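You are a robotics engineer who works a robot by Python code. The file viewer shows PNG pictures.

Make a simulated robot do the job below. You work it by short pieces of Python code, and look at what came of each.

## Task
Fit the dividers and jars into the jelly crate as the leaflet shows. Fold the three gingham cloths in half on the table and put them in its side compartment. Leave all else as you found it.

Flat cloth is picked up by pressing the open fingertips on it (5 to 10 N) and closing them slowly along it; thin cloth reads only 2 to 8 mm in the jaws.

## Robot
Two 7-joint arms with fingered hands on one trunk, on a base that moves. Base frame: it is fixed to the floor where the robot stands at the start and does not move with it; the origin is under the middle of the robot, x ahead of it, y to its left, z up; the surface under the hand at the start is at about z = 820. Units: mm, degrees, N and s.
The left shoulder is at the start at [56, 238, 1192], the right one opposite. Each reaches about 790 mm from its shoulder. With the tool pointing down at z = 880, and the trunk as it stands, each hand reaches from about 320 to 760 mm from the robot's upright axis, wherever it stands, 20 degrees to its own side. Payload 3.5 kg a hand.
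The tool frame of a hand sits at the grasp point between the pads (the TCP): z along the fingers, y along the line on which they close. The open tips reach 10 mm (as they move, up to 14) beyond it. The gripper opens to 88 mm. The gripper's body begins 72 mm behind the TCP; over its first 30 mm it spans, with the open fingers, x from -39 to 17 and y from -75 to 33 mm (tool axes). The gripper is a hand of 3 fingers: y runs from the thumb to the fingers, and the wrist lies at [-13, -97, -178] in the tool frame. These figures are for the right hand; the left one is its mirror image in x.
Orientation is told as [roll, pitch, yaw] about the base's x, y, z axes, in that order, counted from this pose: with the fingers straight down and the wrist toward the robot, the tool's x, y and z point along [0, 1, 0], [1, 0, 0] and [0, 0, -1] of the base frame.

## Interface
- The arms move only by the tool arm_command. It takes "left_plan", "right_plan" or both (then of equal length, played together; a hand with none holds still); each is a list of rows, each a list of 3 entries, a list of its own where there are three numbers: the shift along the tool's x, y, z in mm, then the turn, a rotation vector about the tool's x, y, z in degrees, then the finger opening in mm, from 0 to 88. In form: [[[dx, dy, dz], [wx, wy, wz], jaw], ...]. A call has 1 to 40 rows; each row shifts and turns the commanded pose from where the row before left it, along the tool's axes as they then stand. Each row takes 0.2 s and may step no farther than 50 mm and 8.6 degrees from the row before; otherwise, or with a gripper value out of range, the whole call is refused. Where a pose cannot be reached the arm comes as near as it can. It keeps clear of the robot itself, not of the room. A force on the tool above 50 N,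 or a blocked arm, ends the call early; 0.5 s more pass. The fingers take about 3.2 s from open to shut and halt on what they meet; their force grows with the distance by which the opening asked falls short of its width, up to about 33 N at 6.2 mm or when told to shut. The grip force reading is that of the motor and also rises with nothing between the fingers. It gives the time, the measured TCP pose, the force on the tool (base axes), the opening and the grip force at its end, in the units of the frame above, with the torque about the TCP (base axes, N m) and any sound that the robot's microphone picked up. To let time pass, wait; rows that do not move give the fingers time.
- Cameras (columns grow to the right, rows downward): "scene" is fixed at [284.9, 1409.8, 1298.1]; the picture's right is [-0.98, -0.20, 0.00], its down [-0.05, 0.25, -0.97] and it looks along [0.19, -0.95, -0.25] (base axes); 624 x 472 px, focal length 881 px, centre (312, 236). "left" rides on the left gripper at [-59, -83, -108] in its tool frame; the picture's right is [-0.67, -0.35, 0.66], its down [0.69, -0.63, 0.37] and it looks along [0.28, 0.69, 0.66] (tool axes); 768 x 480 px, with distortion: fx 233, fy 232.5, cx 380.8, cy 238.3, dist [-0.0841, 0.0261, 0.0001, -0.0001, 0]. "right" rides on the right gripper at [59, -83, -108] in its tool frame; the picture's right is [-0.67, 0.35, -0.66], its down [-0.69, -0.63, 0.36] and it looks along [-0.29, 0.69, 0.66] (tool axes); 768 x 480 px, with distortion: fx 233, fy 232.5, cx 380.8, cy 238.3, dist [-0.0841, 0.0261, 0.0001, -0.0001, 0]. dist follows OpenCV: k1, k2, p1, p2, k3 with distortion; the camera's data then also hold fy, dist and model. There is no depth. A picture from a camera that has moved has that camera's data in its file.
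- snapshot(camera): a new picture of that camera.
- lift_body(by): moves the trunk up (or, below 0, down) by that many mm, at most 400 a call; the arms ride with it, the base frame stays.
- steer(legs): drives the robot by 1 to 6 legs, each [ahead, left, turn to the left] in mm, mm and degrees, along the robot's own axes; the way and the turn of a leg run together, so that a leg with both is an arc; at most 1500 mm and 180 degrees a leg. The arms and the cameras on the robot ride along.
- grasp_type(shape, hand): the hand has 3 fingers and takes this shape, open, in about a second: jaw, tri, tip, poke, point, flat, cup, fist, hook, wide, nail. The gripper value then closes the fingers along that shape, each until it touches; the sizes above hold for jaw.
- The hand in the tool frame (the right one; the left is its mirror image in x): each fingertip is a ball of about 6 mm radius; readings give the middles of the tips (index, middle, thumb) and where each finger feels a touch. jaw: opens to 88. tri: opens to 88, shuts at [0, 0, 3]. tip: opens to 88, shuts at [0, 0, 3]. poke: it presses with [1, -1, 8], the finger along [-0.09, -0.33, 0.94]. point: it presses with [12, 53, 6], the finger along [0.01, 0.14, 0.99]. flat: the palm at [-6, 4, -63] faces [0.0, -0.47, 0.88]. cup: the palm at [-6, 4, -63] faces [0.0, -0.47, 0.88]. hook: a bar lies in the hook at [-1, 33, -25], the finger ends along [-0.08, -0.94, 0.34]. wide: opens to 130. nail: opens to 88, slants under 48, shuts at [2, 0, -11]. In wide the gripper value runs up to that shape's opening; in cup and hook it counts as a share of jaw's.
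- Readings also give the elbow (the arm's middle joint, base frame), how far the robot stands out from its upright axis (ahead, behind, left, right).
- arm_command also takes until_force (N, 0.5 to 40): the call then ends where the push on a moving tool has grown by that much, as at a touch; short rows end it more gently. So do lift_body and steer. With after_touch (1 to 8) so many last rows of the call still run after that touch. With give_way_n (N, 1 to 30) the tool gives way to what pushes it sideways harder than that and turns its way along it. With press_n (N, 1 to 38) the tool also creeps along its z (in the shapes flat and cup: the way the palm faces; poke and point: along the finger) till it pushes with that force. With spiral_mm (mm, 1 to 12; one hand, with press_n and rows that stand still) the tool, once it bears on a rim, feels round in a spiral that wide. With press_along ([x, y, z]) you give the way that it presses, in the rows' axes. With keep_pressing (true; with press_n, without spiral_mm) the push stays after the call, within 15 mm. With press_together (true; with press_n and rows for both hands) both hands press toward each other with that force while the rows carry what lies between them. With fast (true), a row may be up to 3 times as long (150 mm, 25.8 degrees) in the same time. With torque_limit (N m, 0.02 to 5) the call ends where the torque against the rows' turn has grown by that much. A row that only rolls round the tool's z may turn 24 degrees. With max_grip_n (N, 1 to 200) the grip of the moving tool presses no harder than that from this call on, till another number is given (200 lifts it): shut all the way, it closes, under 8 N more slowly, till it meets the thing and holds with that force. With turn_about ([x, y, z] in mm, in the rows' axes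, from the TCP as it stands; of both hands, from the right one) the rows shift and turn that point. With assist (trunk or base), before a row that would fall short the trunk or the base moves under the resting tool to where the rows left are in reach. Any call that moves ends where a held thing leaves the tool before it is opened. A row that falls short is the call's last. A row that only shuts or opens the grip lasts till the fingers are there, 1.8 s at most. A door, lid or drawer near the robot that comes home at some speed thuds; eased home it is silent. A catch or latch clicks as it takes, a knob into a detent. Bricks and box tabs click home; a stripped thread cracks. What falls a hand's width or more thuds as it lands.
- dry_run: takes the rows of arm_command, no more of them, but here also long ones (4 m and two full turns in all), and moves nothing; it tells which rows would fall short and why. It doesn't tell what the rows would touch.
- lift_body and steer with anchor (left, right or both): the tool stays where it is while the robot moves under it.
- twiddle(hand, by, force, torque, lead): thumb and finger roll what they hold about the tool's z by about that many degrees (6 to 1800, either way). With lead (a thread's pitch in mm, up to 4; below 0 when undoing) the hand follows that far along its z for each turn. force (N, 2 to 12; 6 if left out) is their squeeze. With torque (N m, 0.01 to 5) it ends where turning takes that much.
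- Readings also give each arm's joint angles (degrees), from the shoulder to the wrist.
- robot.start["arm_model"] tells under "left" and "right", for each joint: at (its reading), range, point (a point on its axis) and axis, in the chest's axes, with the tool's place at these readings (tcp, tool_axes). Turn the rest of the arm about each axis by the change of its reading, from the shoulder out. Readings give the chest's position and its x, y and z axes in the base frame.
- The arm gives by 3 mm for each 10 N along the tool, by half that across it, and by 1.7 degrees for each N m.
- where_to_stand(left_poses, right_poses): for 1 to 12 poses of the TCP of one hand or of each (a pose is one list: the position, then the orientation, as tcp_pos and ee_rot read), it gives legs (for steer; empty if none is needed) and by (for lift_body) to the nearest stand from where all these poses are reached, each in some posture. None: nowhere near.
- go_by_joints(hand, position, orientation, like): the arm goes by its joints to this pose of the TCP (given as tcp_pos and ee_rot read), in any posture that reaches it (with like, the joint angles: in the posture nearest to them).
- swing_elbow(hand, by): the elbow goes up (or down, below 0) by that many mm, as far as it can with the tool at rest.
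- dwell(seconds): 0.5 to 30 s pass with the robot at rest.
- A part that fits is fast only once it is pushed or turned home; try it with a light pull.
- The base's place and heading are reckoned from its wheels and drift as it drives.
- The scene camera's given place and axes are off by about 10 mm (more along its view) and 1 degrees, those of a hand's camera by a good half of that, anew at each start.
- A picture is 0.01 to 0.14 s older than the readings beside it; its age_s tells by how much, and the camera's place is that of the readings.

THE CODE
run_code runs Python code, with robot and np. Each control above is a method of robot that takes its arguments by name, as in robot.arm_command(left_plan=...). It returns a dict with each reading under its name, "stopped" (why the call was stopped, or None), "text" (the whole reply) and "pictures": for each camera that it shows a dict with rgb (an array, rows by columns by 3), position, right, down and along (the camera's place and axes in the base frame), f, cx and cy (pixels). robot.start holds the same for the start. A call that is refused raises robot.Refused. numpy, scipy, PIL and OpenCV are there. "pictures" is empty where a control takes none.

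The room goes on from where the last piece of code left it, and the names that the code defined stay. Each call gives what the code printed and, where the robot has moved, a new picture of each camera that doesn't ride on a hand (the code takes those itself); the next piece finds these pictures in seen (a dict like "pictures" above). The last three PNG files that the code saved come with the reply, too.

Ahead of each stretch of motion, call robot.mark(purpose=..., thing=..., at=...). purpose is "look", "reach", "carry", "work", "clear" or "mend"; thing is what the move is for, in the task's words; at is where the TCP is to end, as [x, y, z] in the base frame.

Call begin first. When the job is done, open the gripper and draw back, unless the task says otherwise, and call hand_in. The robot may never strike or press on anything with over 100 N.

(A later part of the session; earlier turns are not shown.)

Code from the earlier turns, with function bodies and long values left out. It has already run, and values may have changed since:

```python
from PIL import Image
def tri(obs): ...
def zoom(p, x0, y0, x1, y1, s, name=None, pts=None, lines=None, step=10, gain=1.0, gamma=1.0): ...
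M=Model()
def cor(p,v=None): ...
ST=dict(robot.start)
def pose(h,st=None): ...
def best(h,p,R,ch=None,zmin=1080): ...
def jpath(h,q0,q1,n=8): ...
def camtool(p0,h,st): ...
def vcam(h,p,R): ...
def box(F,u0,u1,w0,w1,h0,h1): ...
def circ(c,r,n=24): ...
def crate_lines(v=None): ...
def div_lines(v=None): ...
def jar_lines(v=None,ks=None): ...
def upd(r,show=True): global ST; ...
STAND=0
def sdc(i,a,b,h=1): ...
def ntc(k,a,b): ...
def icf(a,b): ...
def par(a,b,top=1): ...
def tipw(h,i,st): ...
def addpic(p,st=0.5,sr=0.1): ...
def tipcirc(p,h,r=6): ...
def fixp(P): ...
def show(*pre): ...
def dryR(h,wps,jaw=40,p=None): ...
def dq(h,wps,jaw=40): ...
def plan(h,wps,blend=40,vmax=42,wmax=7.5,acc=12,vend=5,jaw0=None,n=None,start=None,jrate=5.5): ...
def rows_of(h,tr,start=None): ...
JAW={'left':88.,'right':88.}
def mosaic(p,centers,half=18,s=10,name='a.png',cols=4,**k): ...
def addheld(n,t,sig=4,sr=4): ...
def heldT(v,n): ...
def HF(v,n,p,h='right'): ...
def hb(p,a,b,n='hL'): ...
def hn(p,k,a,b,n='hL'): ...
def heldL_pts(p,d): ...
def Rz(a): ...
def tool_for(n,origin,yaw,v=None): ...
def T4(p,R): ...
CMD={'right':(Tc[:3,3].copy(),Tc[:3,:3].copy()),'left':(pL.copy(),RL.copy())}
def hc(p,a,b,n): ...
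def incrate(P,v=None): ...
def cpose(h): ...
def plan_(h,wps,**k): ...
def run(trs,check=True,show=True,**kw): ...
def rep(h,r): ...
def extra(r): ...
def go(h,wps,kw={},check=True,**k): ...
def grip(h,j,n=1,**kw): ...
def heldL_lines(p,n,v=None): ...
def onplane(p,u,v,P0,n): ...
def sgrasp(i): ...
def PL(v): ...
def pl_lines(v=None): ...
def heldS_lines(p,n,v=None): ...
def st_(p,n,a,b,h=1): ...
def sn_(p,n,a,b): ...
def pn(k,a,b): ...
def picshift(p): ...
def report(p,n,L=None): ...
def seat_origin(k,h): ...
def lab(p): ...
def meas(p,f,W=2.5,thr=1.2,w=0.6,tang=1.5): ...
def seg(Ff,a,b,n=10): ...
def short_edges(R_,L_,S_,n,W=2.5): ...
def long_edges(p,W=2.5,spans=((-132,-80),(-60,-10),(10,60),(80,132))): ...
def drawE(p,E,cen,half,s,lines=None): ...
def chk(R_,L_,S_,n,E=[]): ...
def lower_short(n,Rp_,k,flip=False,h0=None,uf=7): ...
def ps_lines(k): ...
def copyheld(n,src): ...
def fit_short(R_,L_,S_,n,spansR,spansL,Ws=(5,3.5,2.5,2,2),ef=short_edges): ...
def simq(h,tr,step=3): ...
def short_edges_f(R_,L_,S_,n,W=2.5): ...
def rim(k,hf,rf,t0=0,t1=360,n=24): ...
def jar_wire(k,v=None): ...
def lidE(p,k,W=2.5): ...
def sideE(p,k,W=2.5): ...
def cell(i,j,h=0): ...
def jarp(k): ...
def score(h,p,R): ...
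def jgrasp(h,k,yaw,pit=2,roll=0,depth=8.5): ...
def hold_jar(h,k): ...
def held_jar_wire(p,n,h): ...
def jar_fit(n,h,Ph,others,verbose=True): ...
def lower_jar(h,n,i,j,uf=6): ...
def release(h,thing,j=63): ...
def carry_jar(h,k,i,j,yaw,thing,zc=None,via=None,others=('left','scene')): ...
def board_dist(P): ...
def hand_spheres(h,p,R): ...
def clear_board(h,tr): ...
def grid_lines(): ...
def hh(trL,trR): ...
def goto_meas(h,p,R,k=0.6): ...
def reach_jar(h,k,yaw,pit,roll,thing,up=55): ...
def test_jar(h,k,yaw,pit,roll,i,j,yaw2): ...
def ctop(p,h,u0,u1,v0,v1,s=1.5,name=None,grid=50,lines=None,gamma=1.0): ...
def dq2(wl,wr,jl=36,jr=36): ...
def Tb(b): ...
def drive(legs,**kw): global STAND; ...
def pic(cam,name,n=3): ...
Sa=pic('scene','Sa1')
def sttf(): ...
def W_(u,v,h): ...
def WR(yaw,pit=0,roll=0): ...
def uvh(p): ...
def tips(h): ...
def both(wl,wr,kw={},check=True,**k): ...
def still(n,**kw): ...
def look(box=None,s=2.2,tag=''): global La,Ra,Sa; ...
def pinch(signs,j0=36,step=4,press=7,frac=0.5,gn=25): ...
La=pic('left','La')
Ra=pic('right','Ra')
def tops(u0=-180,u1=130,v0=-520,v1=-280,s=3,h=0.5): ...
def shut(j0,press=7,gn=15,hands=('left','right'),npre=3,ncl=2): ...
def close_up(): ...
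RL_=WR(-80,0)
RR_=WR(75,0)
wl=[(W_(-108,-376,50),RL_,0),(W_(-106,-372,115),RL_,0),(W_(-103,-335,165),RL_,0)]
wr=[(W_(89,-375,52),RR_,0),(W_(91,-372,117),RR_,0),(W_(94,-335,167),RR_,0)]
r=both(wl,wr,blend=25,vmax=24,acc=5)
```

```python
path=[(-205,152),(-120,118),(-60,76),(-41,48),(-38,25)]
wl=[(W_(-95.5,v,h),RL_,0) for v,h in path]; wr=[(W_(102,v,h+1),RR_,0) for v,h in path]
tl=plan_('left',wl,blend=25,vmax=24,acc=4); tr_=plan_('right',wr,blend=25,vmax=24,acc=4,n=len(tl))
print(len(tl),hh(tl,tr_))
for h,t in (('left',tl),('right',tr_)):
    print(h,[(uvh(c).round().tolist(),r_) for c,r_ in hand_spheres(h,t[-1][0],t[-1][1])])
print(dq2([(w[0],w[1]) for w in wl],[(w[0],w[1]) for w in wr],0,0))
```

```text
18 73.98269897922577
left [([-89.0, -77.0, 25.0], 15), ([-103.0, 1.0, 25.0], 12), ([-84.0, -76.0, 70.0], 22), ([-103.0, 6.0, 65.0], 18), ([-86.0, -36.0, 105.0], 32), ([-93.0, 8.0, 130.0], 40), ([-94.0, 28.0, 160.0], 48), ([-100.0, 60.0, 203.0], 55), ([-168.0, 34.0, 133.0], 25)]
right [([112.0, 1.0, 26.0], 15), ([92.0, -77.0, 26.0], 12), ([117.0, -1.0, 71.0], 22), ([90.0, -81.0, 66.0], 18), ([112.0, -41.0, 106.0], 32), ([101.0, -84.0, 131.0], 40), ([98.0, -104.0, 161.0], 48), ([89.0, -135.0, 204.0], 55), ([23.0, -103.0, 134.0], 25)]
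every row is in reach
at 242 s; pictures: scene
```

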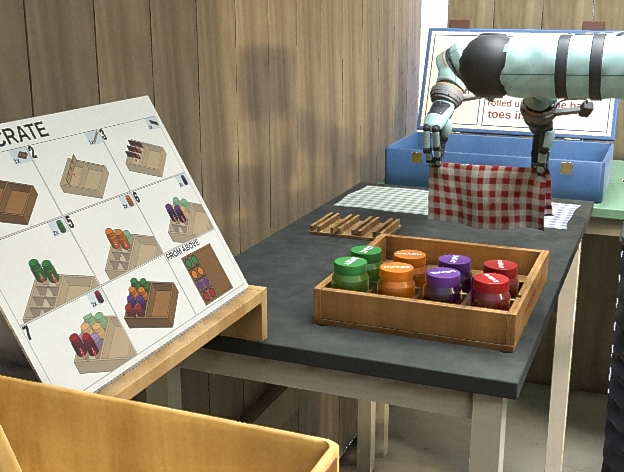

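```python
robot.mark(purpose='carry',thing='folded red gingham cloth',at=wl[-1][0].round().tolist())
r=run({'left':tl,'right':tr_}); print(uvh(pose('left')[0]),uvh(pose('right')[0]))
look(); tops(-160,160,-200,40,3,12)
```

```text
t 245.9 stopped: None 18 rows
  left [258.8, 39.3, 844.3] [0.1, -0.2, -90.3] F [2.3, -0.7, 2.6] M [-0.14, -0.09, 0.1] gap 0.0 gf 15.2 q [ 62.  72. -87. 123.  85. -32.  -9.] elb [205.0, 381.0, 1159.0]
    err [ 0.4  3.2 -1.9] [-0.2 -0.1 -0.1]
  right [453.7, 1.7, 844.1] [0.0, 0.3, 64.6] F [-3.0, 1.2, 5.5] M [-0.27, -0.02, -0.06] gap 0.0 gf 14.9 q [ 79.  -2. -70.  32. 107. -53. -24.] elb [188.0, -241.0, 1099.0]
    err [ 0.9  0.7 -3.1] [-0.3  0.1 -0.2]
[-95.8 -34.7  23.2] [102.7 -37.1  23. ]
at 246 s; pictures: scene, a.png, b.png, c.png
```

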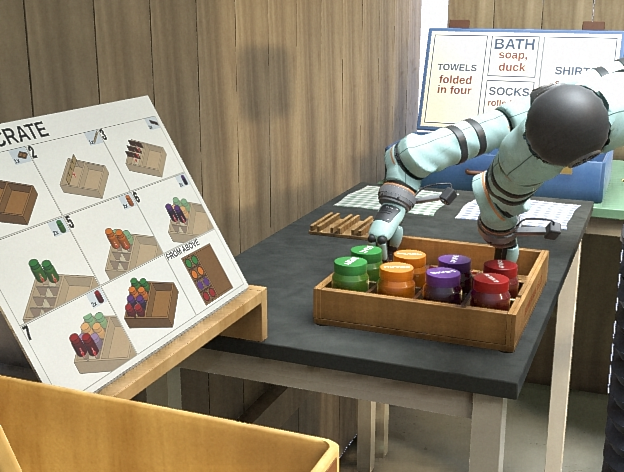

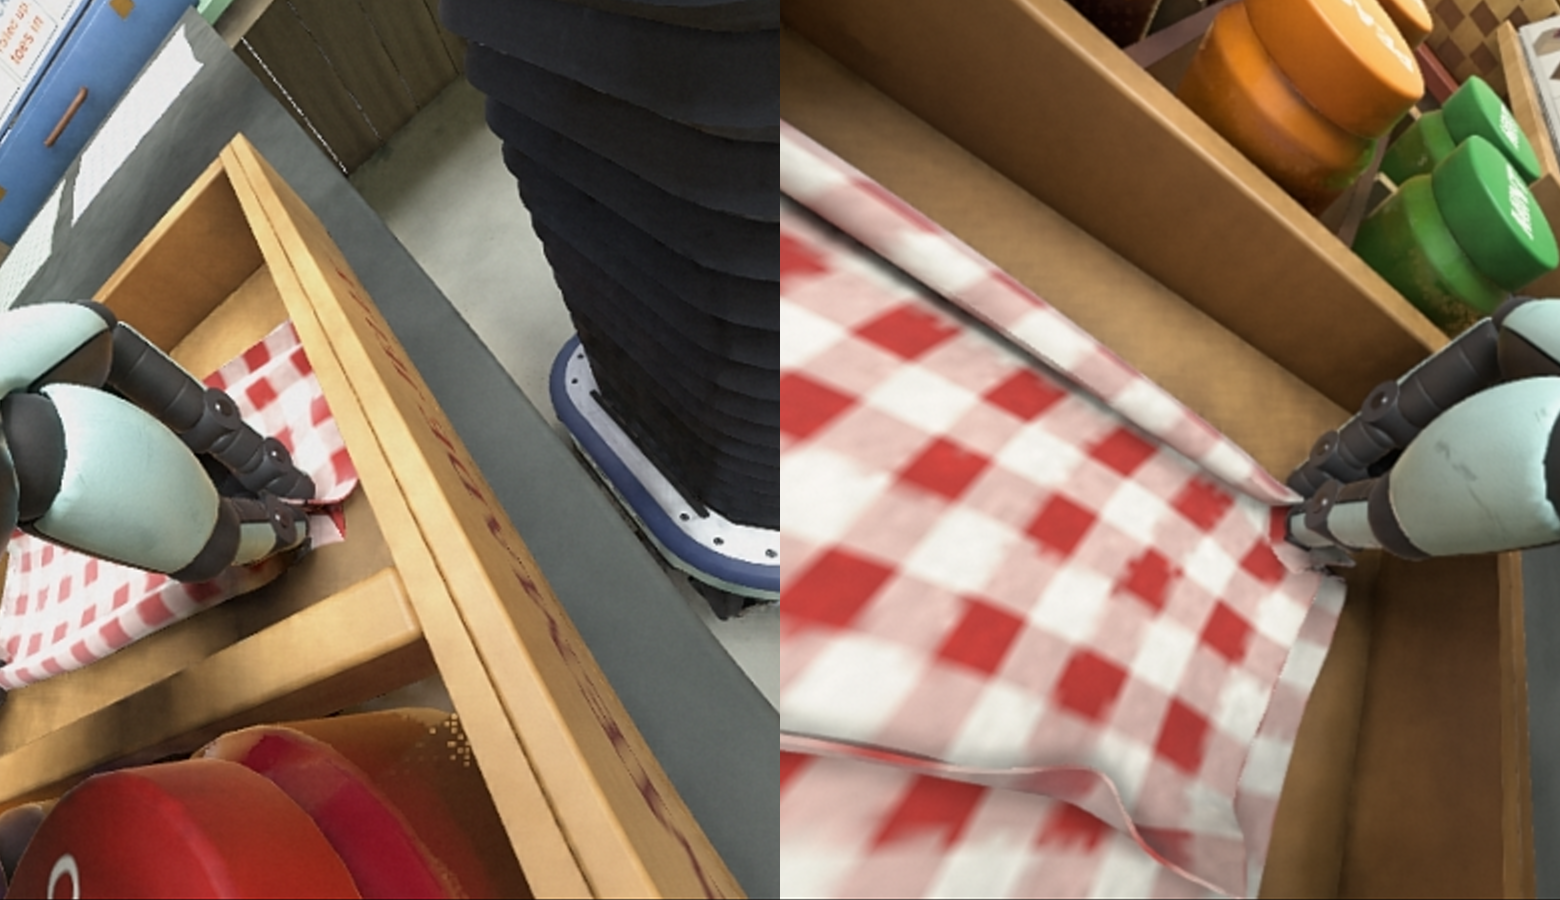

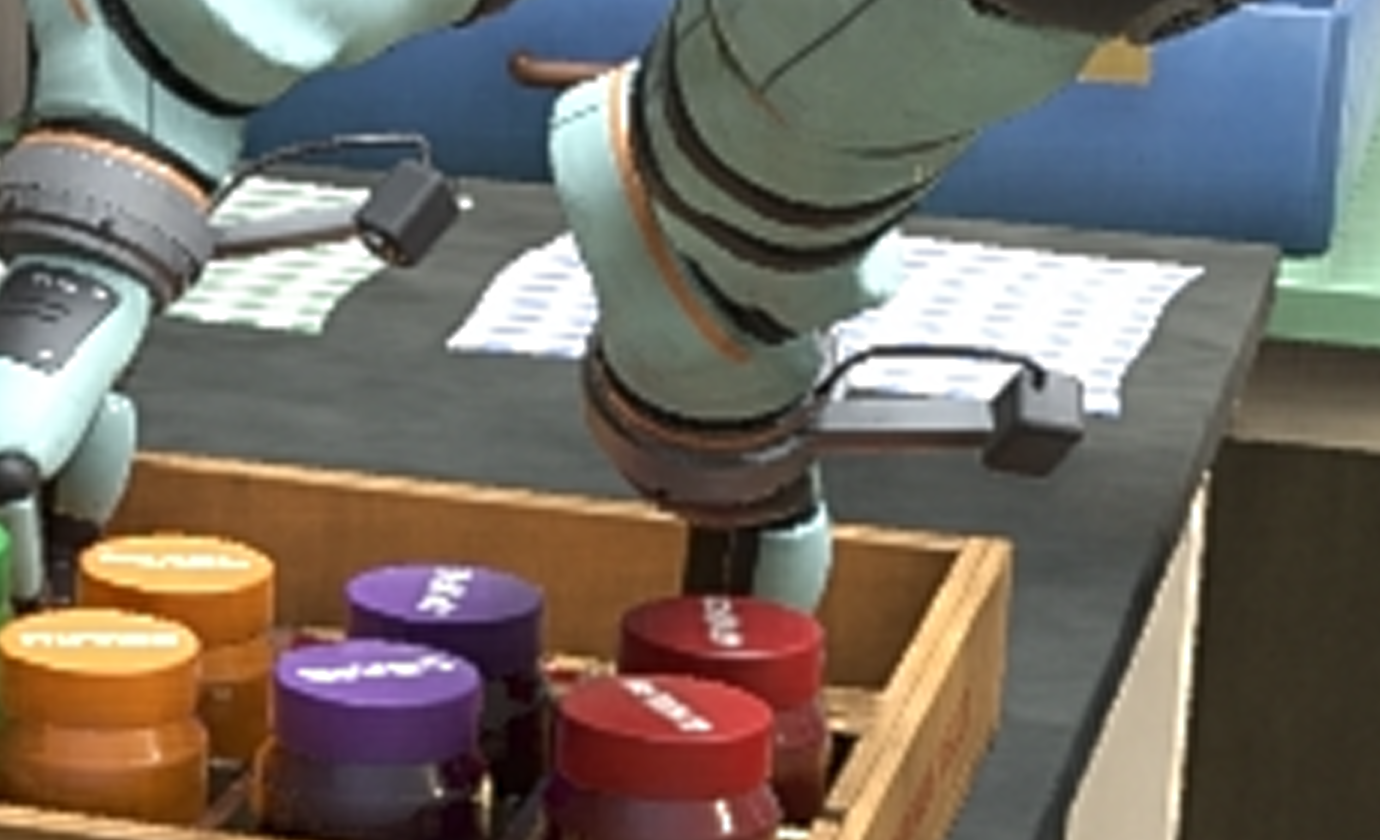

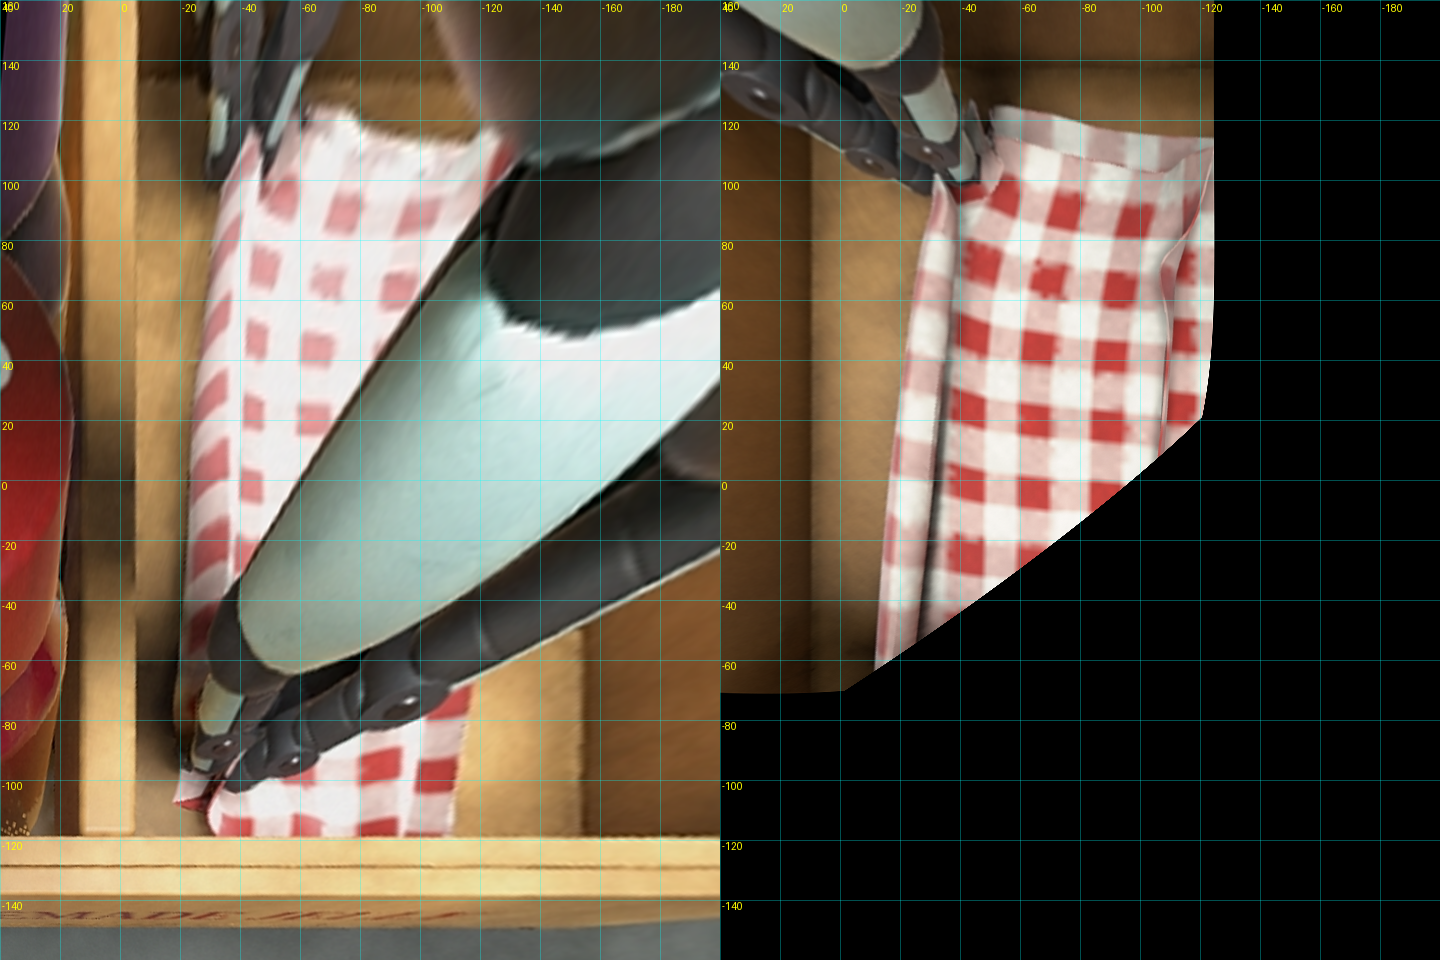

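```python
seq=[(-38.5,25,20),(-39,25,20),(-39,26,20),(-39.5,28,20),(-40,33,20),(-40.5,42,20),(-42,56,20),(-46,74,22),(-54,92,27),(-66,106,32),(-80,114,36),(-90,117,36)]
tl=[(W_(-95.5,v-1,h),RL_,j) for v,h,j in seq]; tr_=[(W_(102,v,h+1),RR_,j) for v,h,j in seq]
robot.mark(purpose='clear',thing='folded red gingham cloth',at=tl[-1][0].round().tolist())
r=run({'left':tl,'right':tr_}); print(uvh(pose('left')[0]),uvh(pose('right')[0]))
look(); tops(-160,160,-200,40,3,12)
```

```text
t 250.2 stopped: None 12 rows
  left [249.0, -15.3, 936.6] [0.0, -0.2, -90.2] F [-1.9, 0.8, 0.5] M [-0.12, -0.01, 0.04] gap 33.4 gf 0.1 q [ 74.  70. -83. 132.  88. -44.  11.] elb [231.0, 356.0, 1198.0]
    err [ 0.   0.7 -1.6] [-0.2  0.   0. ]
  right [445.0, -51.1, 935.7] [-0.1, 0.3, 64.6] F [1.1, 0.9, -0.3] M [0.02, 0.09, 0.2] gap 35.3 gf 0.0 q [ 85.  20. -75.  63. 110. -56.  -6.] elb [204.0, -339.0, 1155.0]
    err [ 1.5 -1.  -3.5] [-0.3  0.  -0.2]
[-95.7 -90.2 115.5] [103.5 -90.6 114.6]
at 250 s; pictures: scene, a.png, b.png, c.png
```

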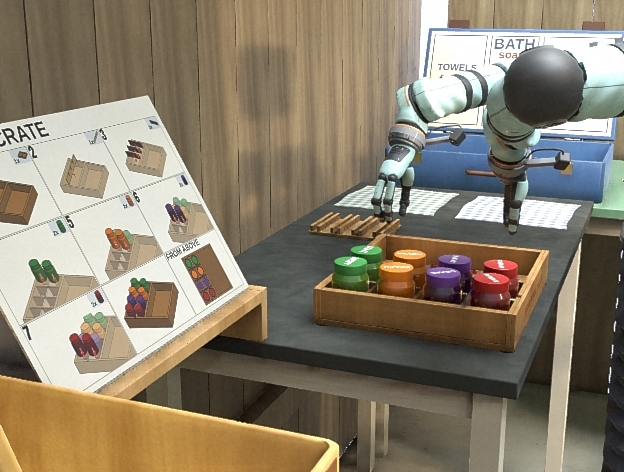

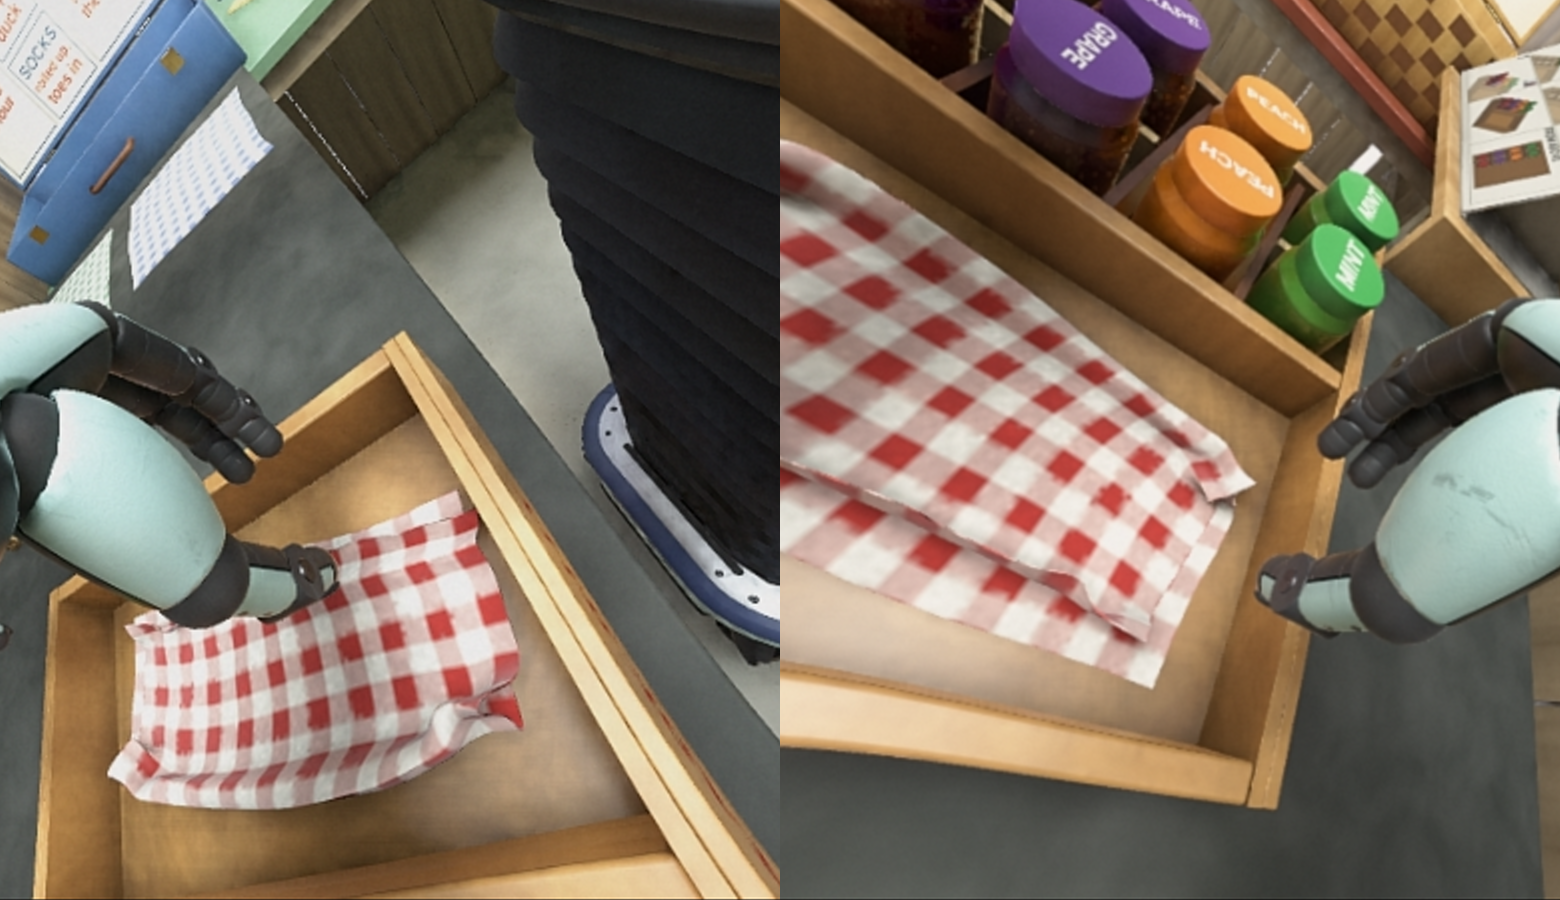

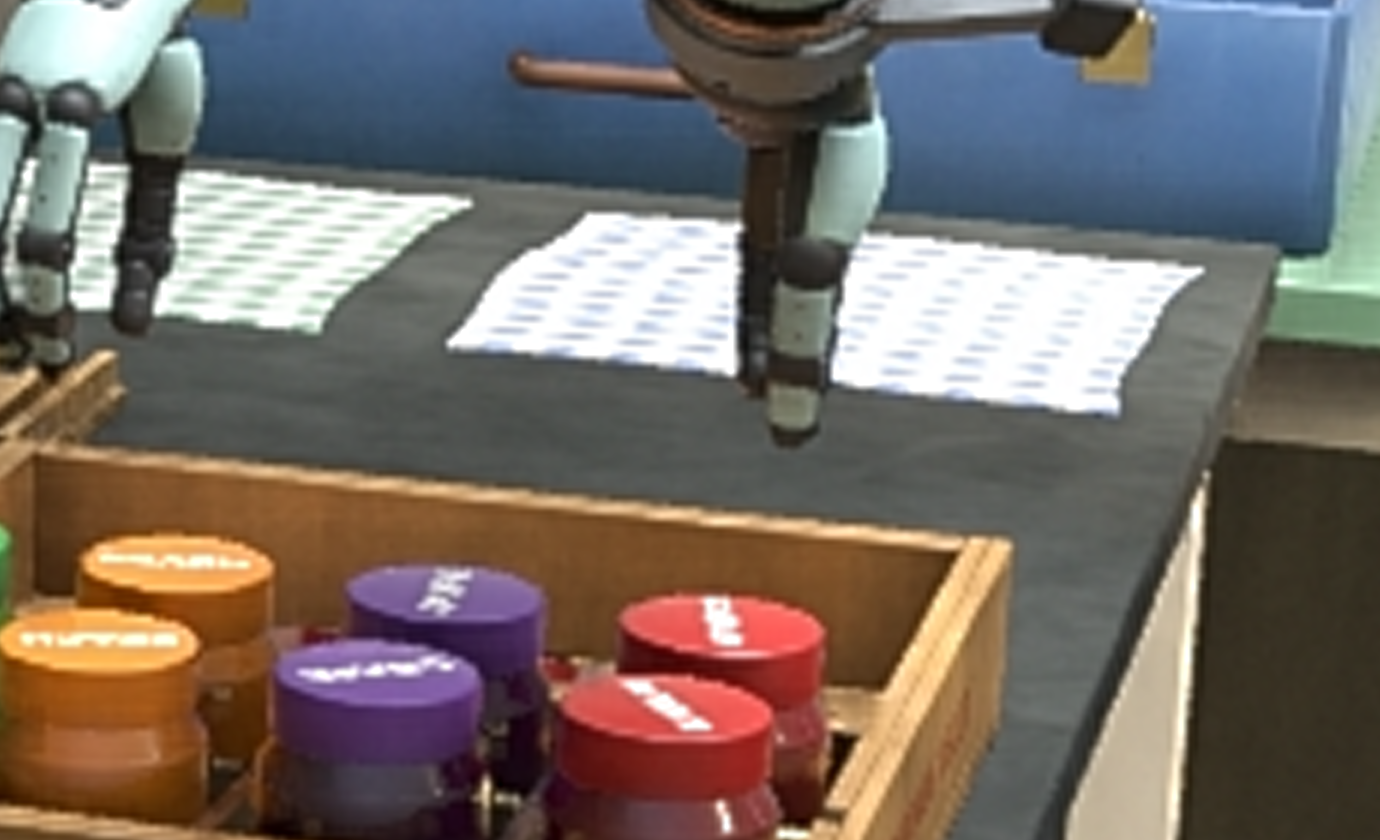

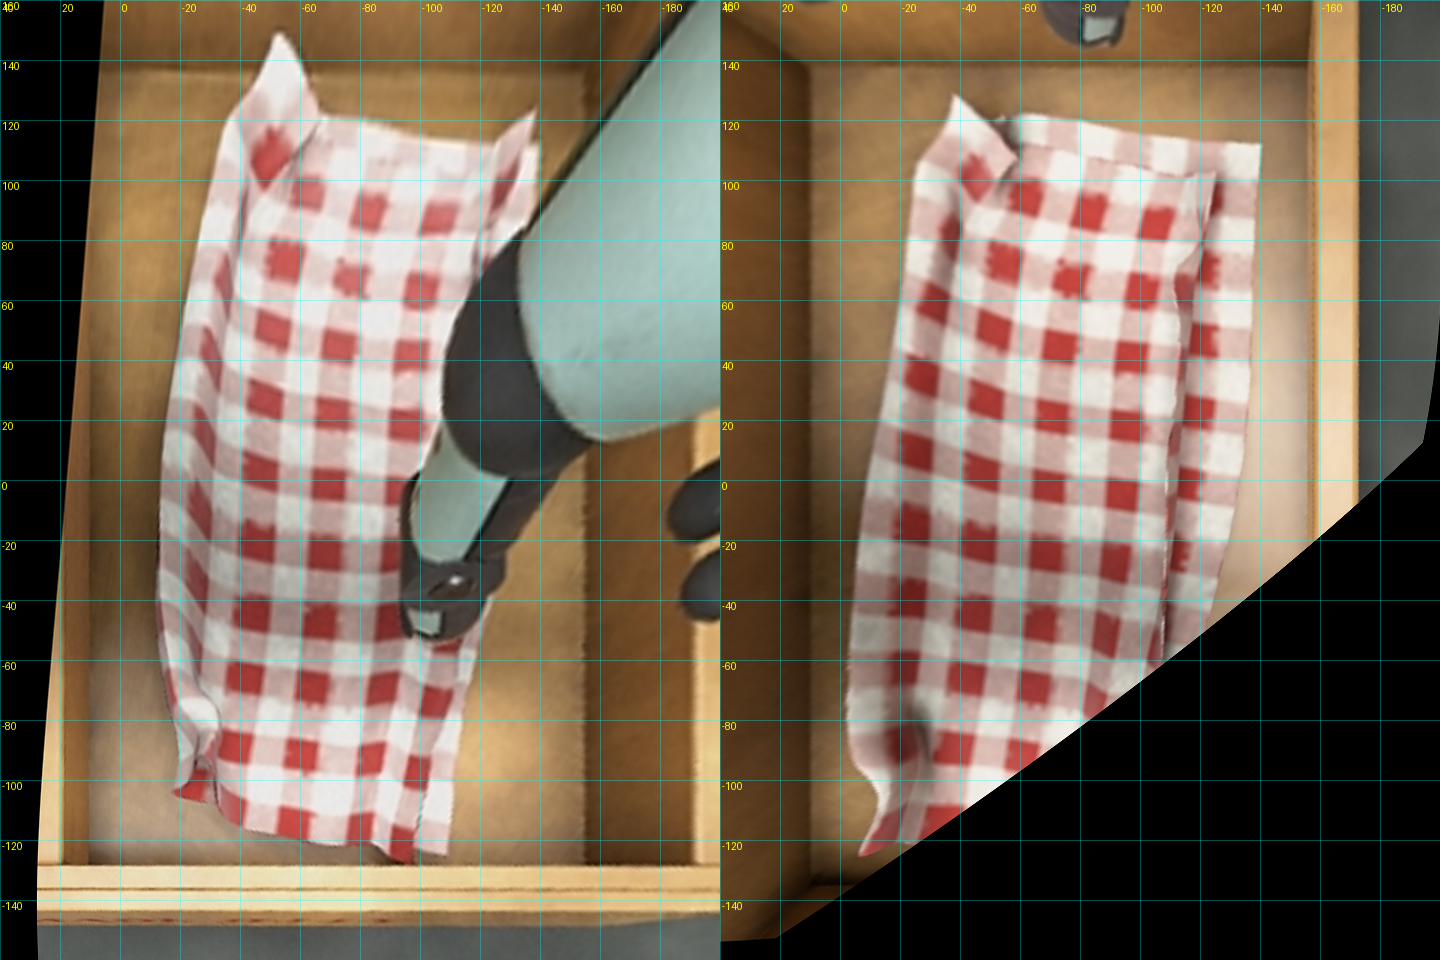

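```python
zoom(La,200,0,400,200,6,'a.png',step=10); zoom(Sa,370,10,624,230,5,'b.png',step=10)
ctop(La,0.5,-200,420,-900,-480,2,'c.png',grid=50)
```

```text
at 250 s; pictures: a.png, b.png, c.png
```

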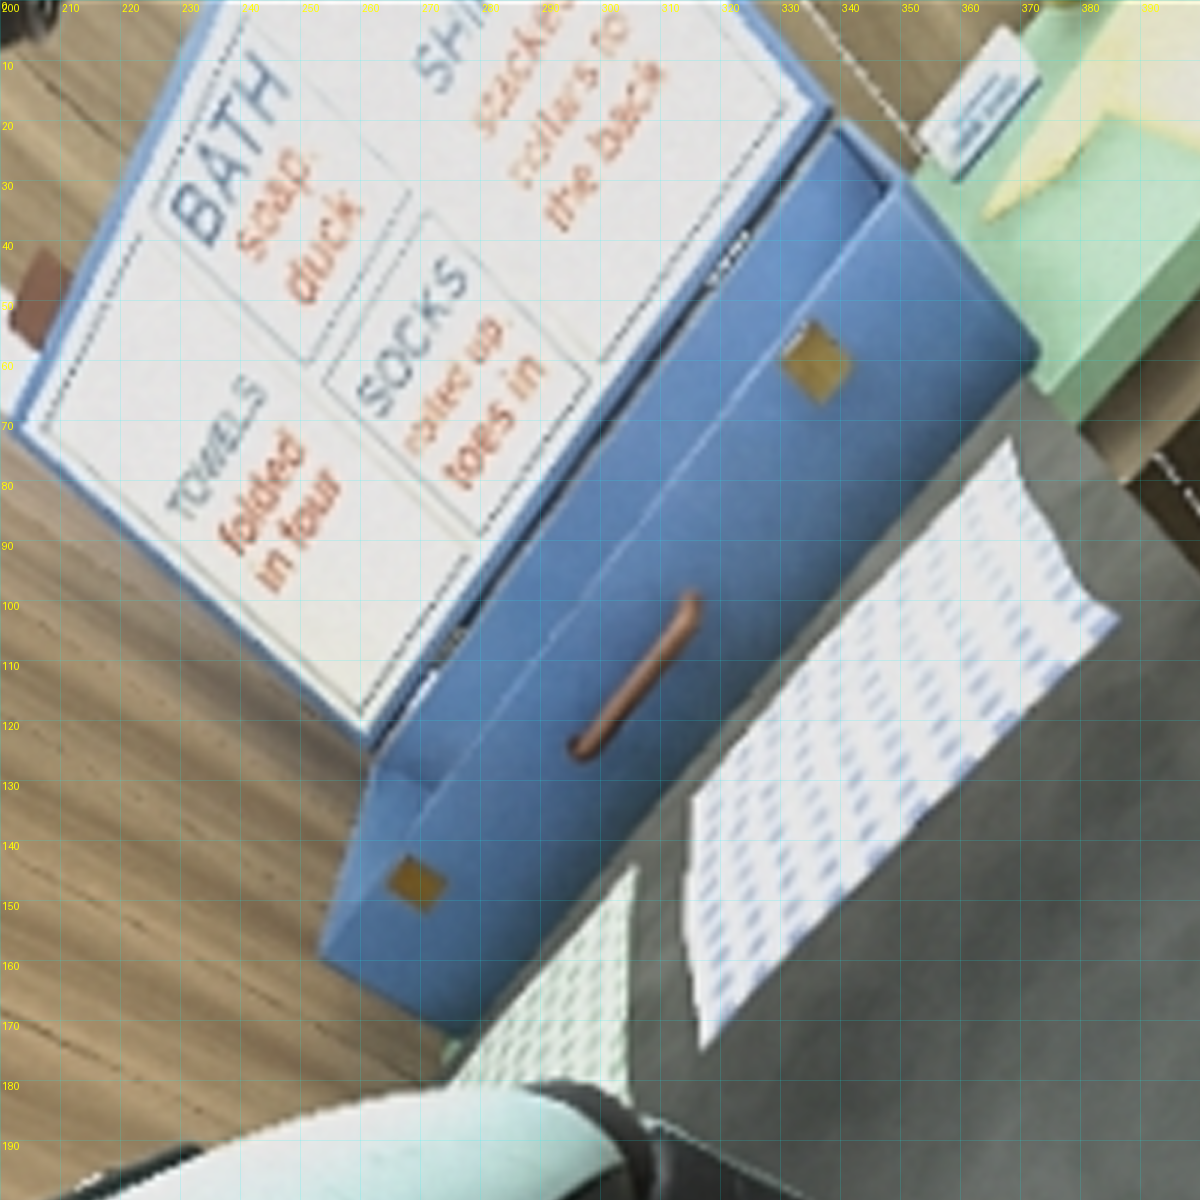

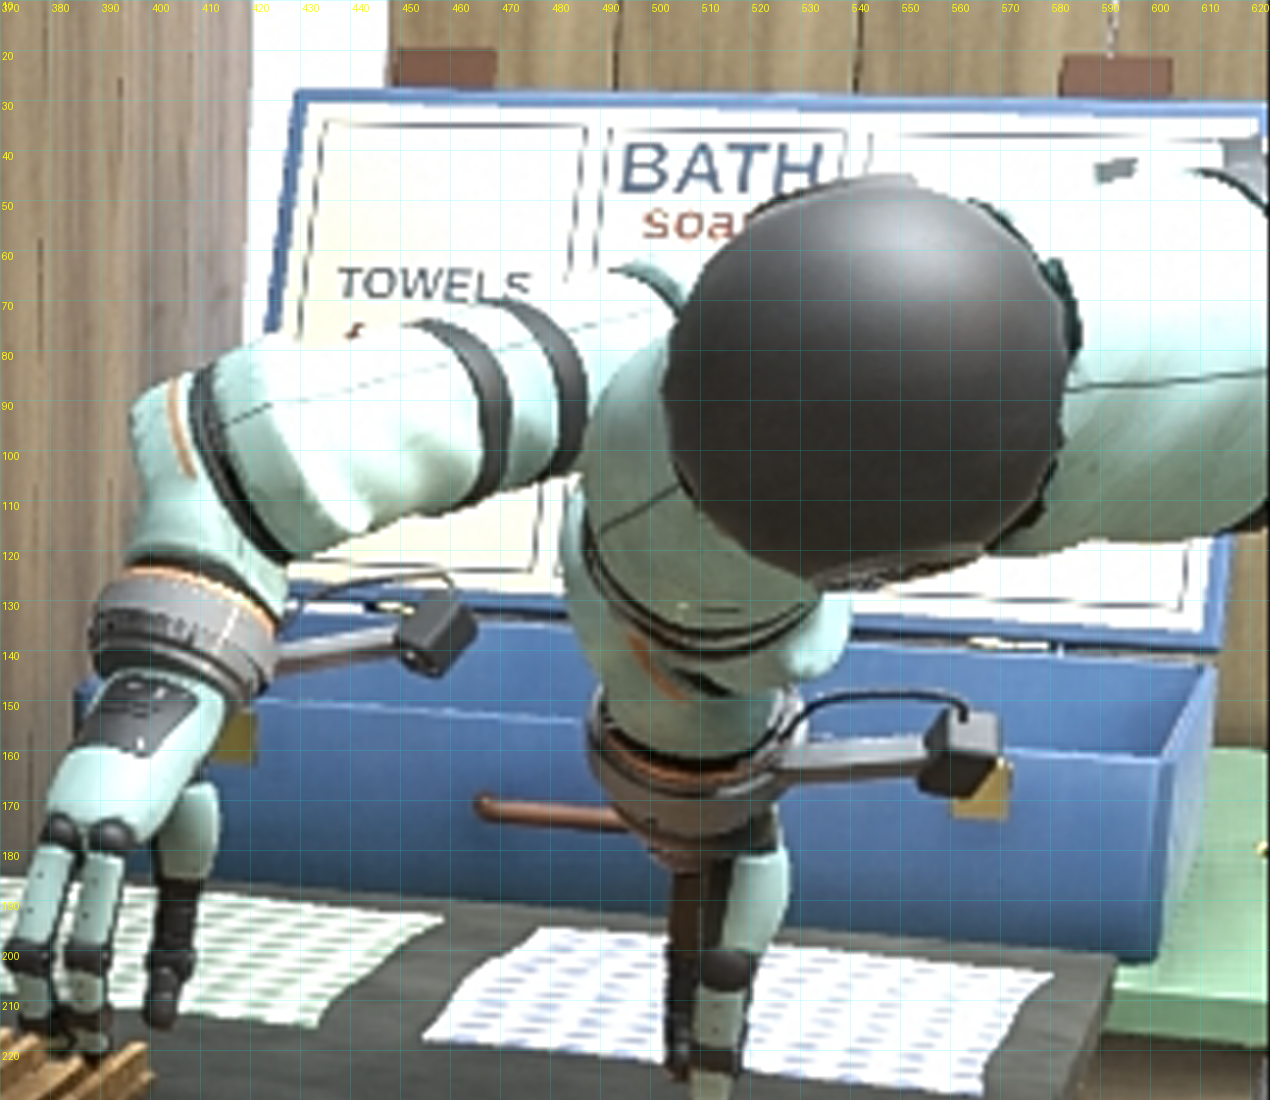

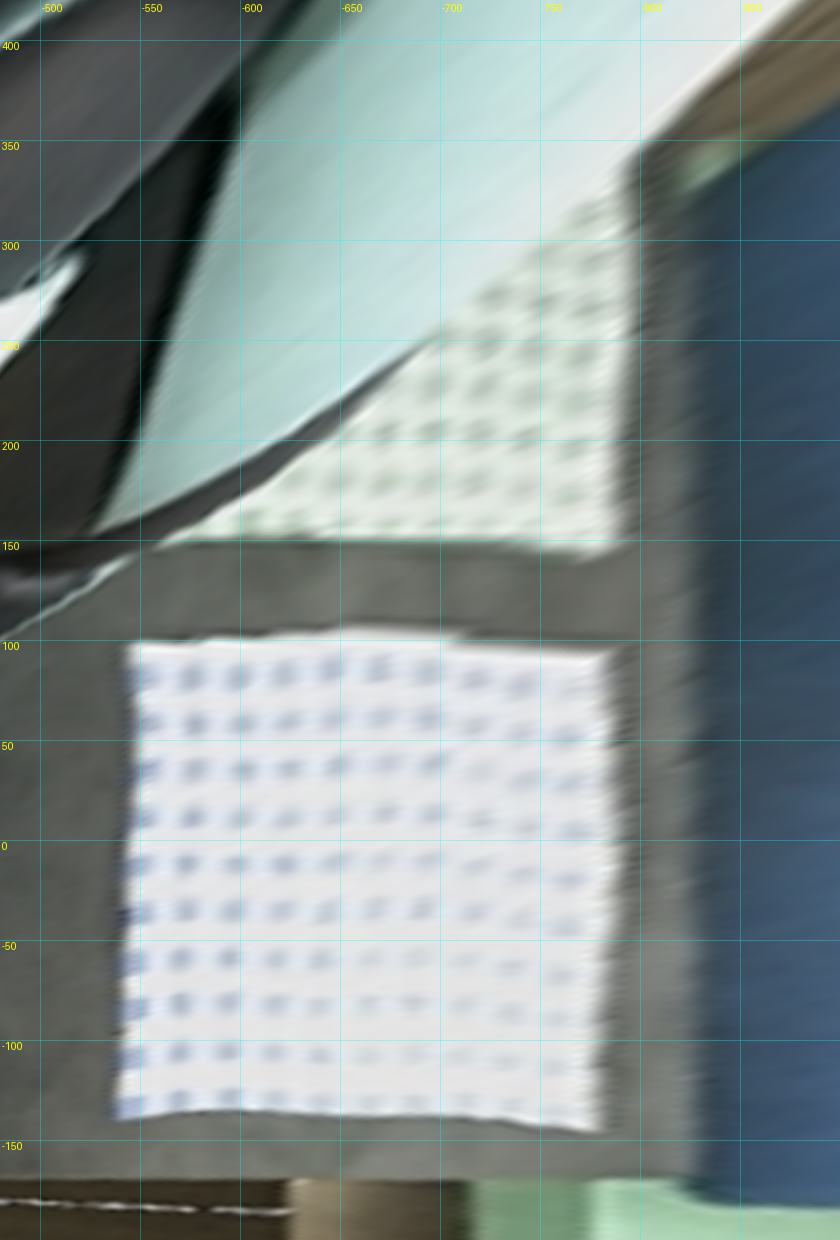

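```python
cl,cs=cor(La),cor(Sa)
for nm,a,b in [('near top front',(350,30),(602,162)),('near top back',(340,19),(613,143)),('near bottom front',(373,59),(601,202)),('far top front',(253,159),(385,148)),('handle far',(296,125),(466.5,171)),('lid far top',(201,70),(429,28)),('latch near',(336,60),(566,168))]:
    X,e=tri([(cl,*a),(cs,*b)]); print(nm,incrate(X).round(),np.round(e,1))
print(ST['stands out'],ST['robot x, y, heading'])
```

```text
near top front [-180. -876.   87.] [1. 1.]
near top back [ -184. -1216.    82.] [0. 0.]
near bottom front [-183. -923.  -22.] [2.1 2.1]
far top front [ 375. -914.   80.] [0.3 0.3]
handle far [ 147. -882.   40.] [0.6 0.6]
lid far top [  376. -1339.   377.] [0.9 0.9]
latch near [ -95. -904.   62.] [0.2 0.2]
[580.0, 260.0, 530.0, 310.0] [-109.2, -53.3, -10.4]
at 250 s; pictures: none, as the robot has not moved
```

```python
zoom(La,330,0,768,400,3,'a.png',step=0)
ctop(La,-25,-900,0,-1400,-500,1,'b.png',grid=100)
ctop(La,-821,-1100,300,-1500,-100,0.8,'c.png',grid=100)
```

```text
at 250 s; pictures: a.png, b.png, c.png
```

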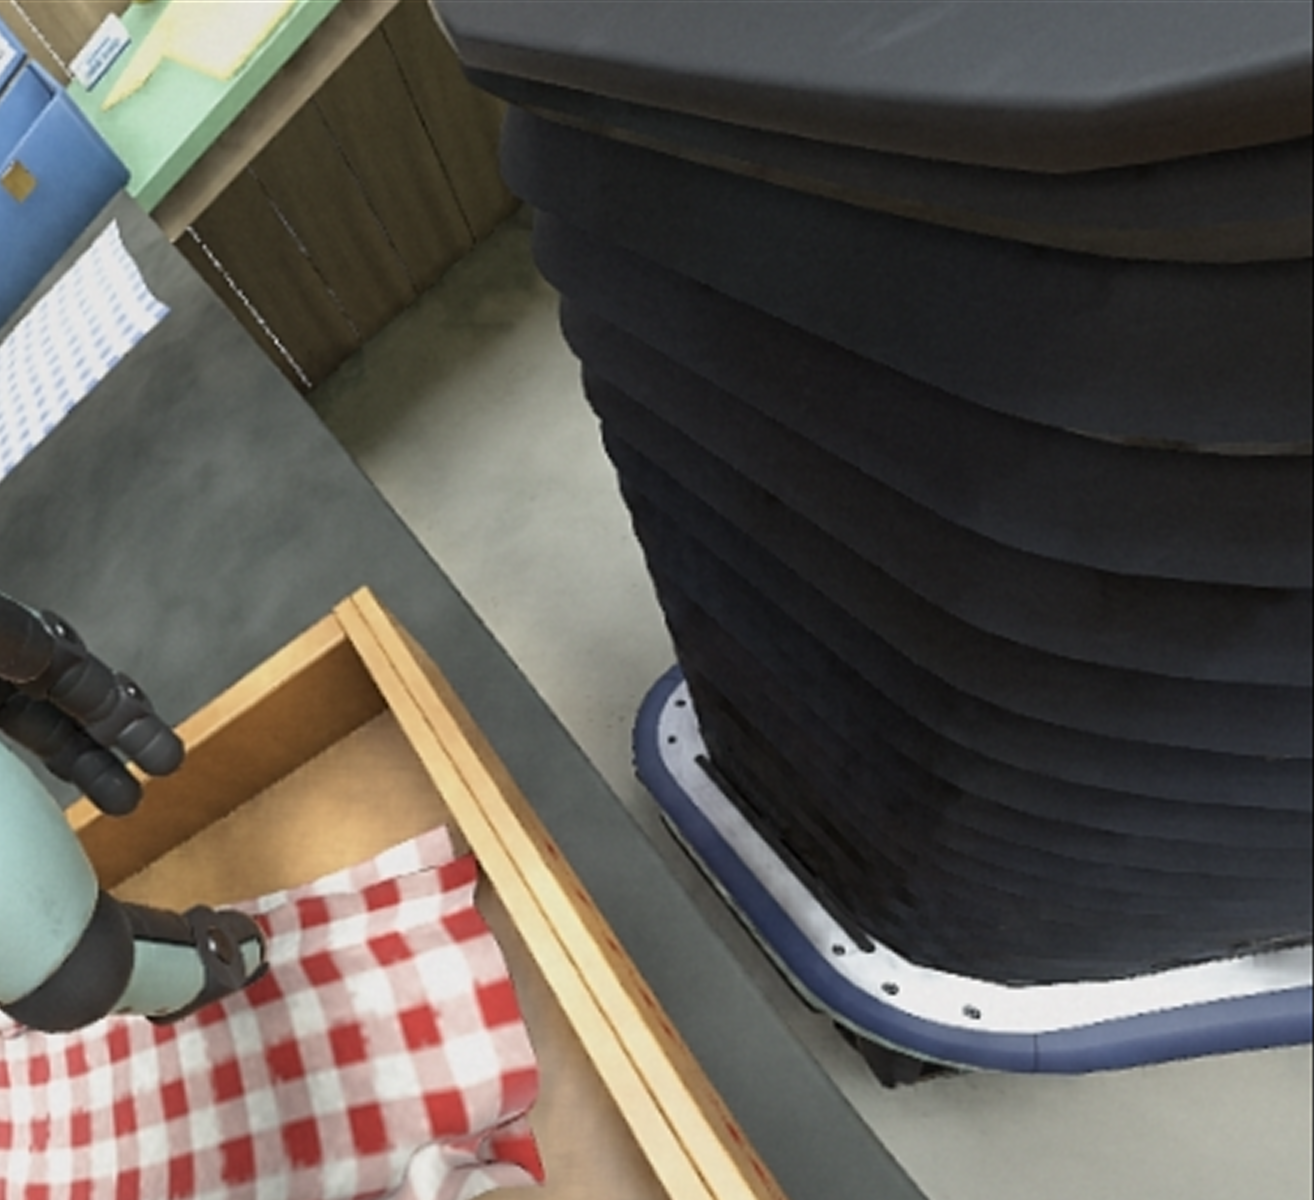

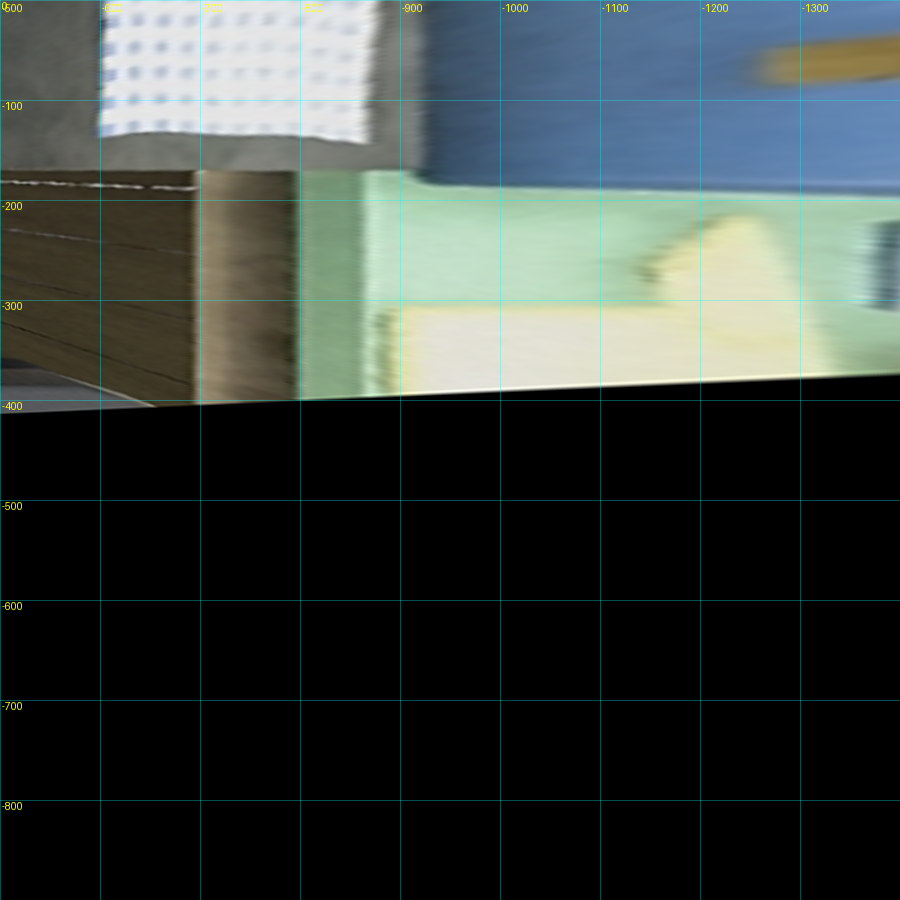

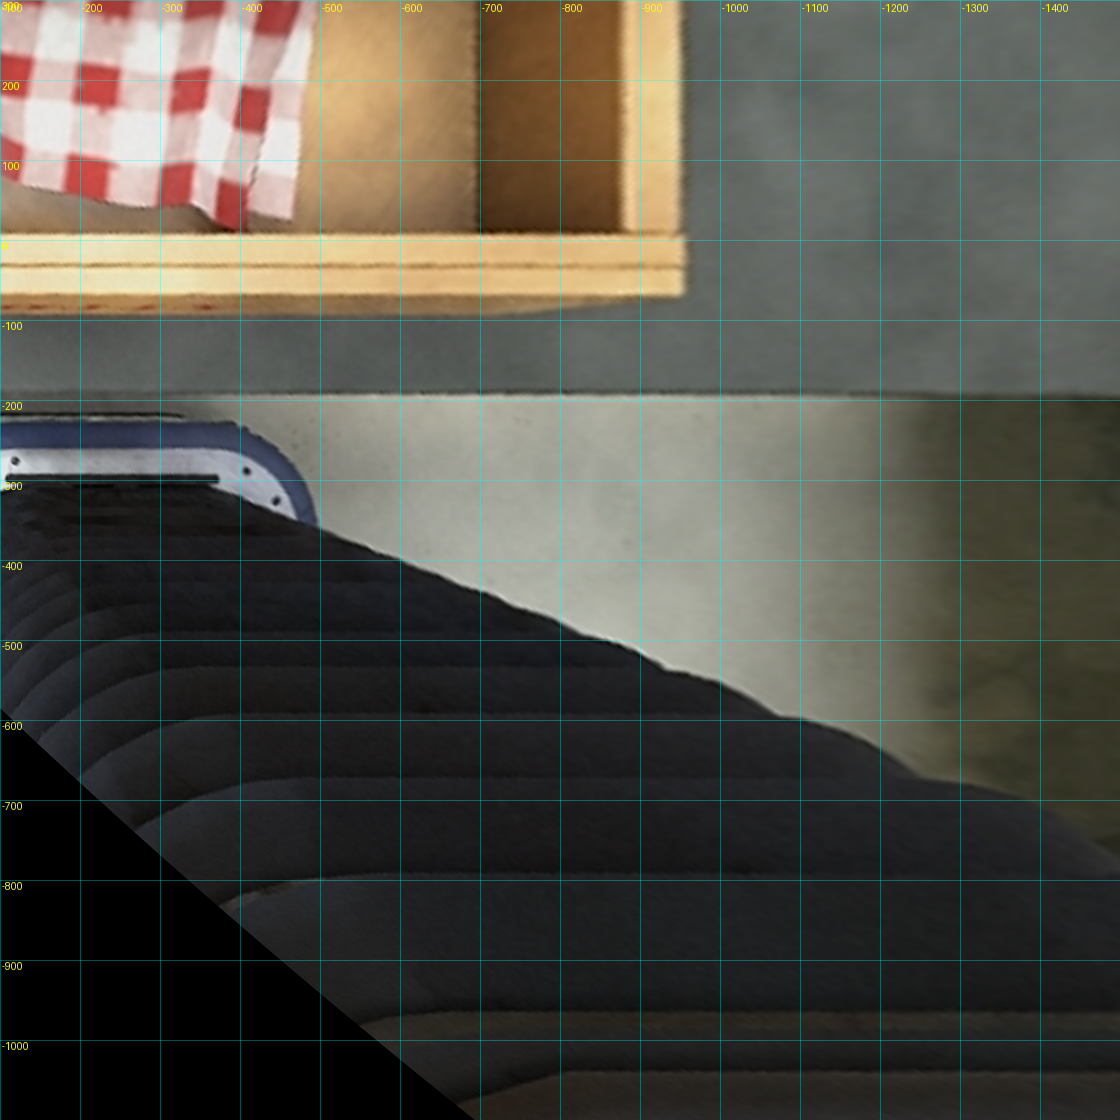

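```python
robot.mark(purpose='reach',thing='blue gingham cloth',at=W_(-95.5,-401,117).round().tolist())
r=drive([[0,-310,0]])
print(uvh(pose('left')[0]),uvh(pose('right')[0]),STAND,[M.v[f'st{STAND}_{a}'] for a in 'xya'])
look(); tops(-200,420,-860,-140,1.3)
```

```text
t 252.7 None base [-160.1, -359.8, -9.9] [-437.1 -501.9] [580.0, 260.0, 530.0, 310.0]
  right [389.7, -354.7, 935.6] [0.0, 0.2, 64.8] F [1.0, 1.0, 0.1] M [-0.07, 0.03, 0.11] gap 35.3 gf 0.0 q [ 85.  20. -75.  63. 110. -56.  -6.] elb [150.0, -643.0, 1155.0]
   cmd-meas [2.9 2.9 3.6] [ 0.2 -0.1  0.5]
  left [193.6, -319.7, 936.7] [0.0, -0.1, -89.9] F [-0.8, -0.5, 0.6] M [-0.03, -0.07, 0.14] gap 33.4 gf 0.1 q [ 74.  70. -83. 132.  88. -44.  11.] elb [174.0, 53.0, 1198.0]
   cmd-meas [4.1 0.3 1.5] [0.1 0.  0.2]
[ -96.2 -399.6  115.6] [ 103.  -399.2  114.5] 2 [0.0, 0.0, 0.0]
at 253 s; pictures: scene, a.png, b.png, c.png
```

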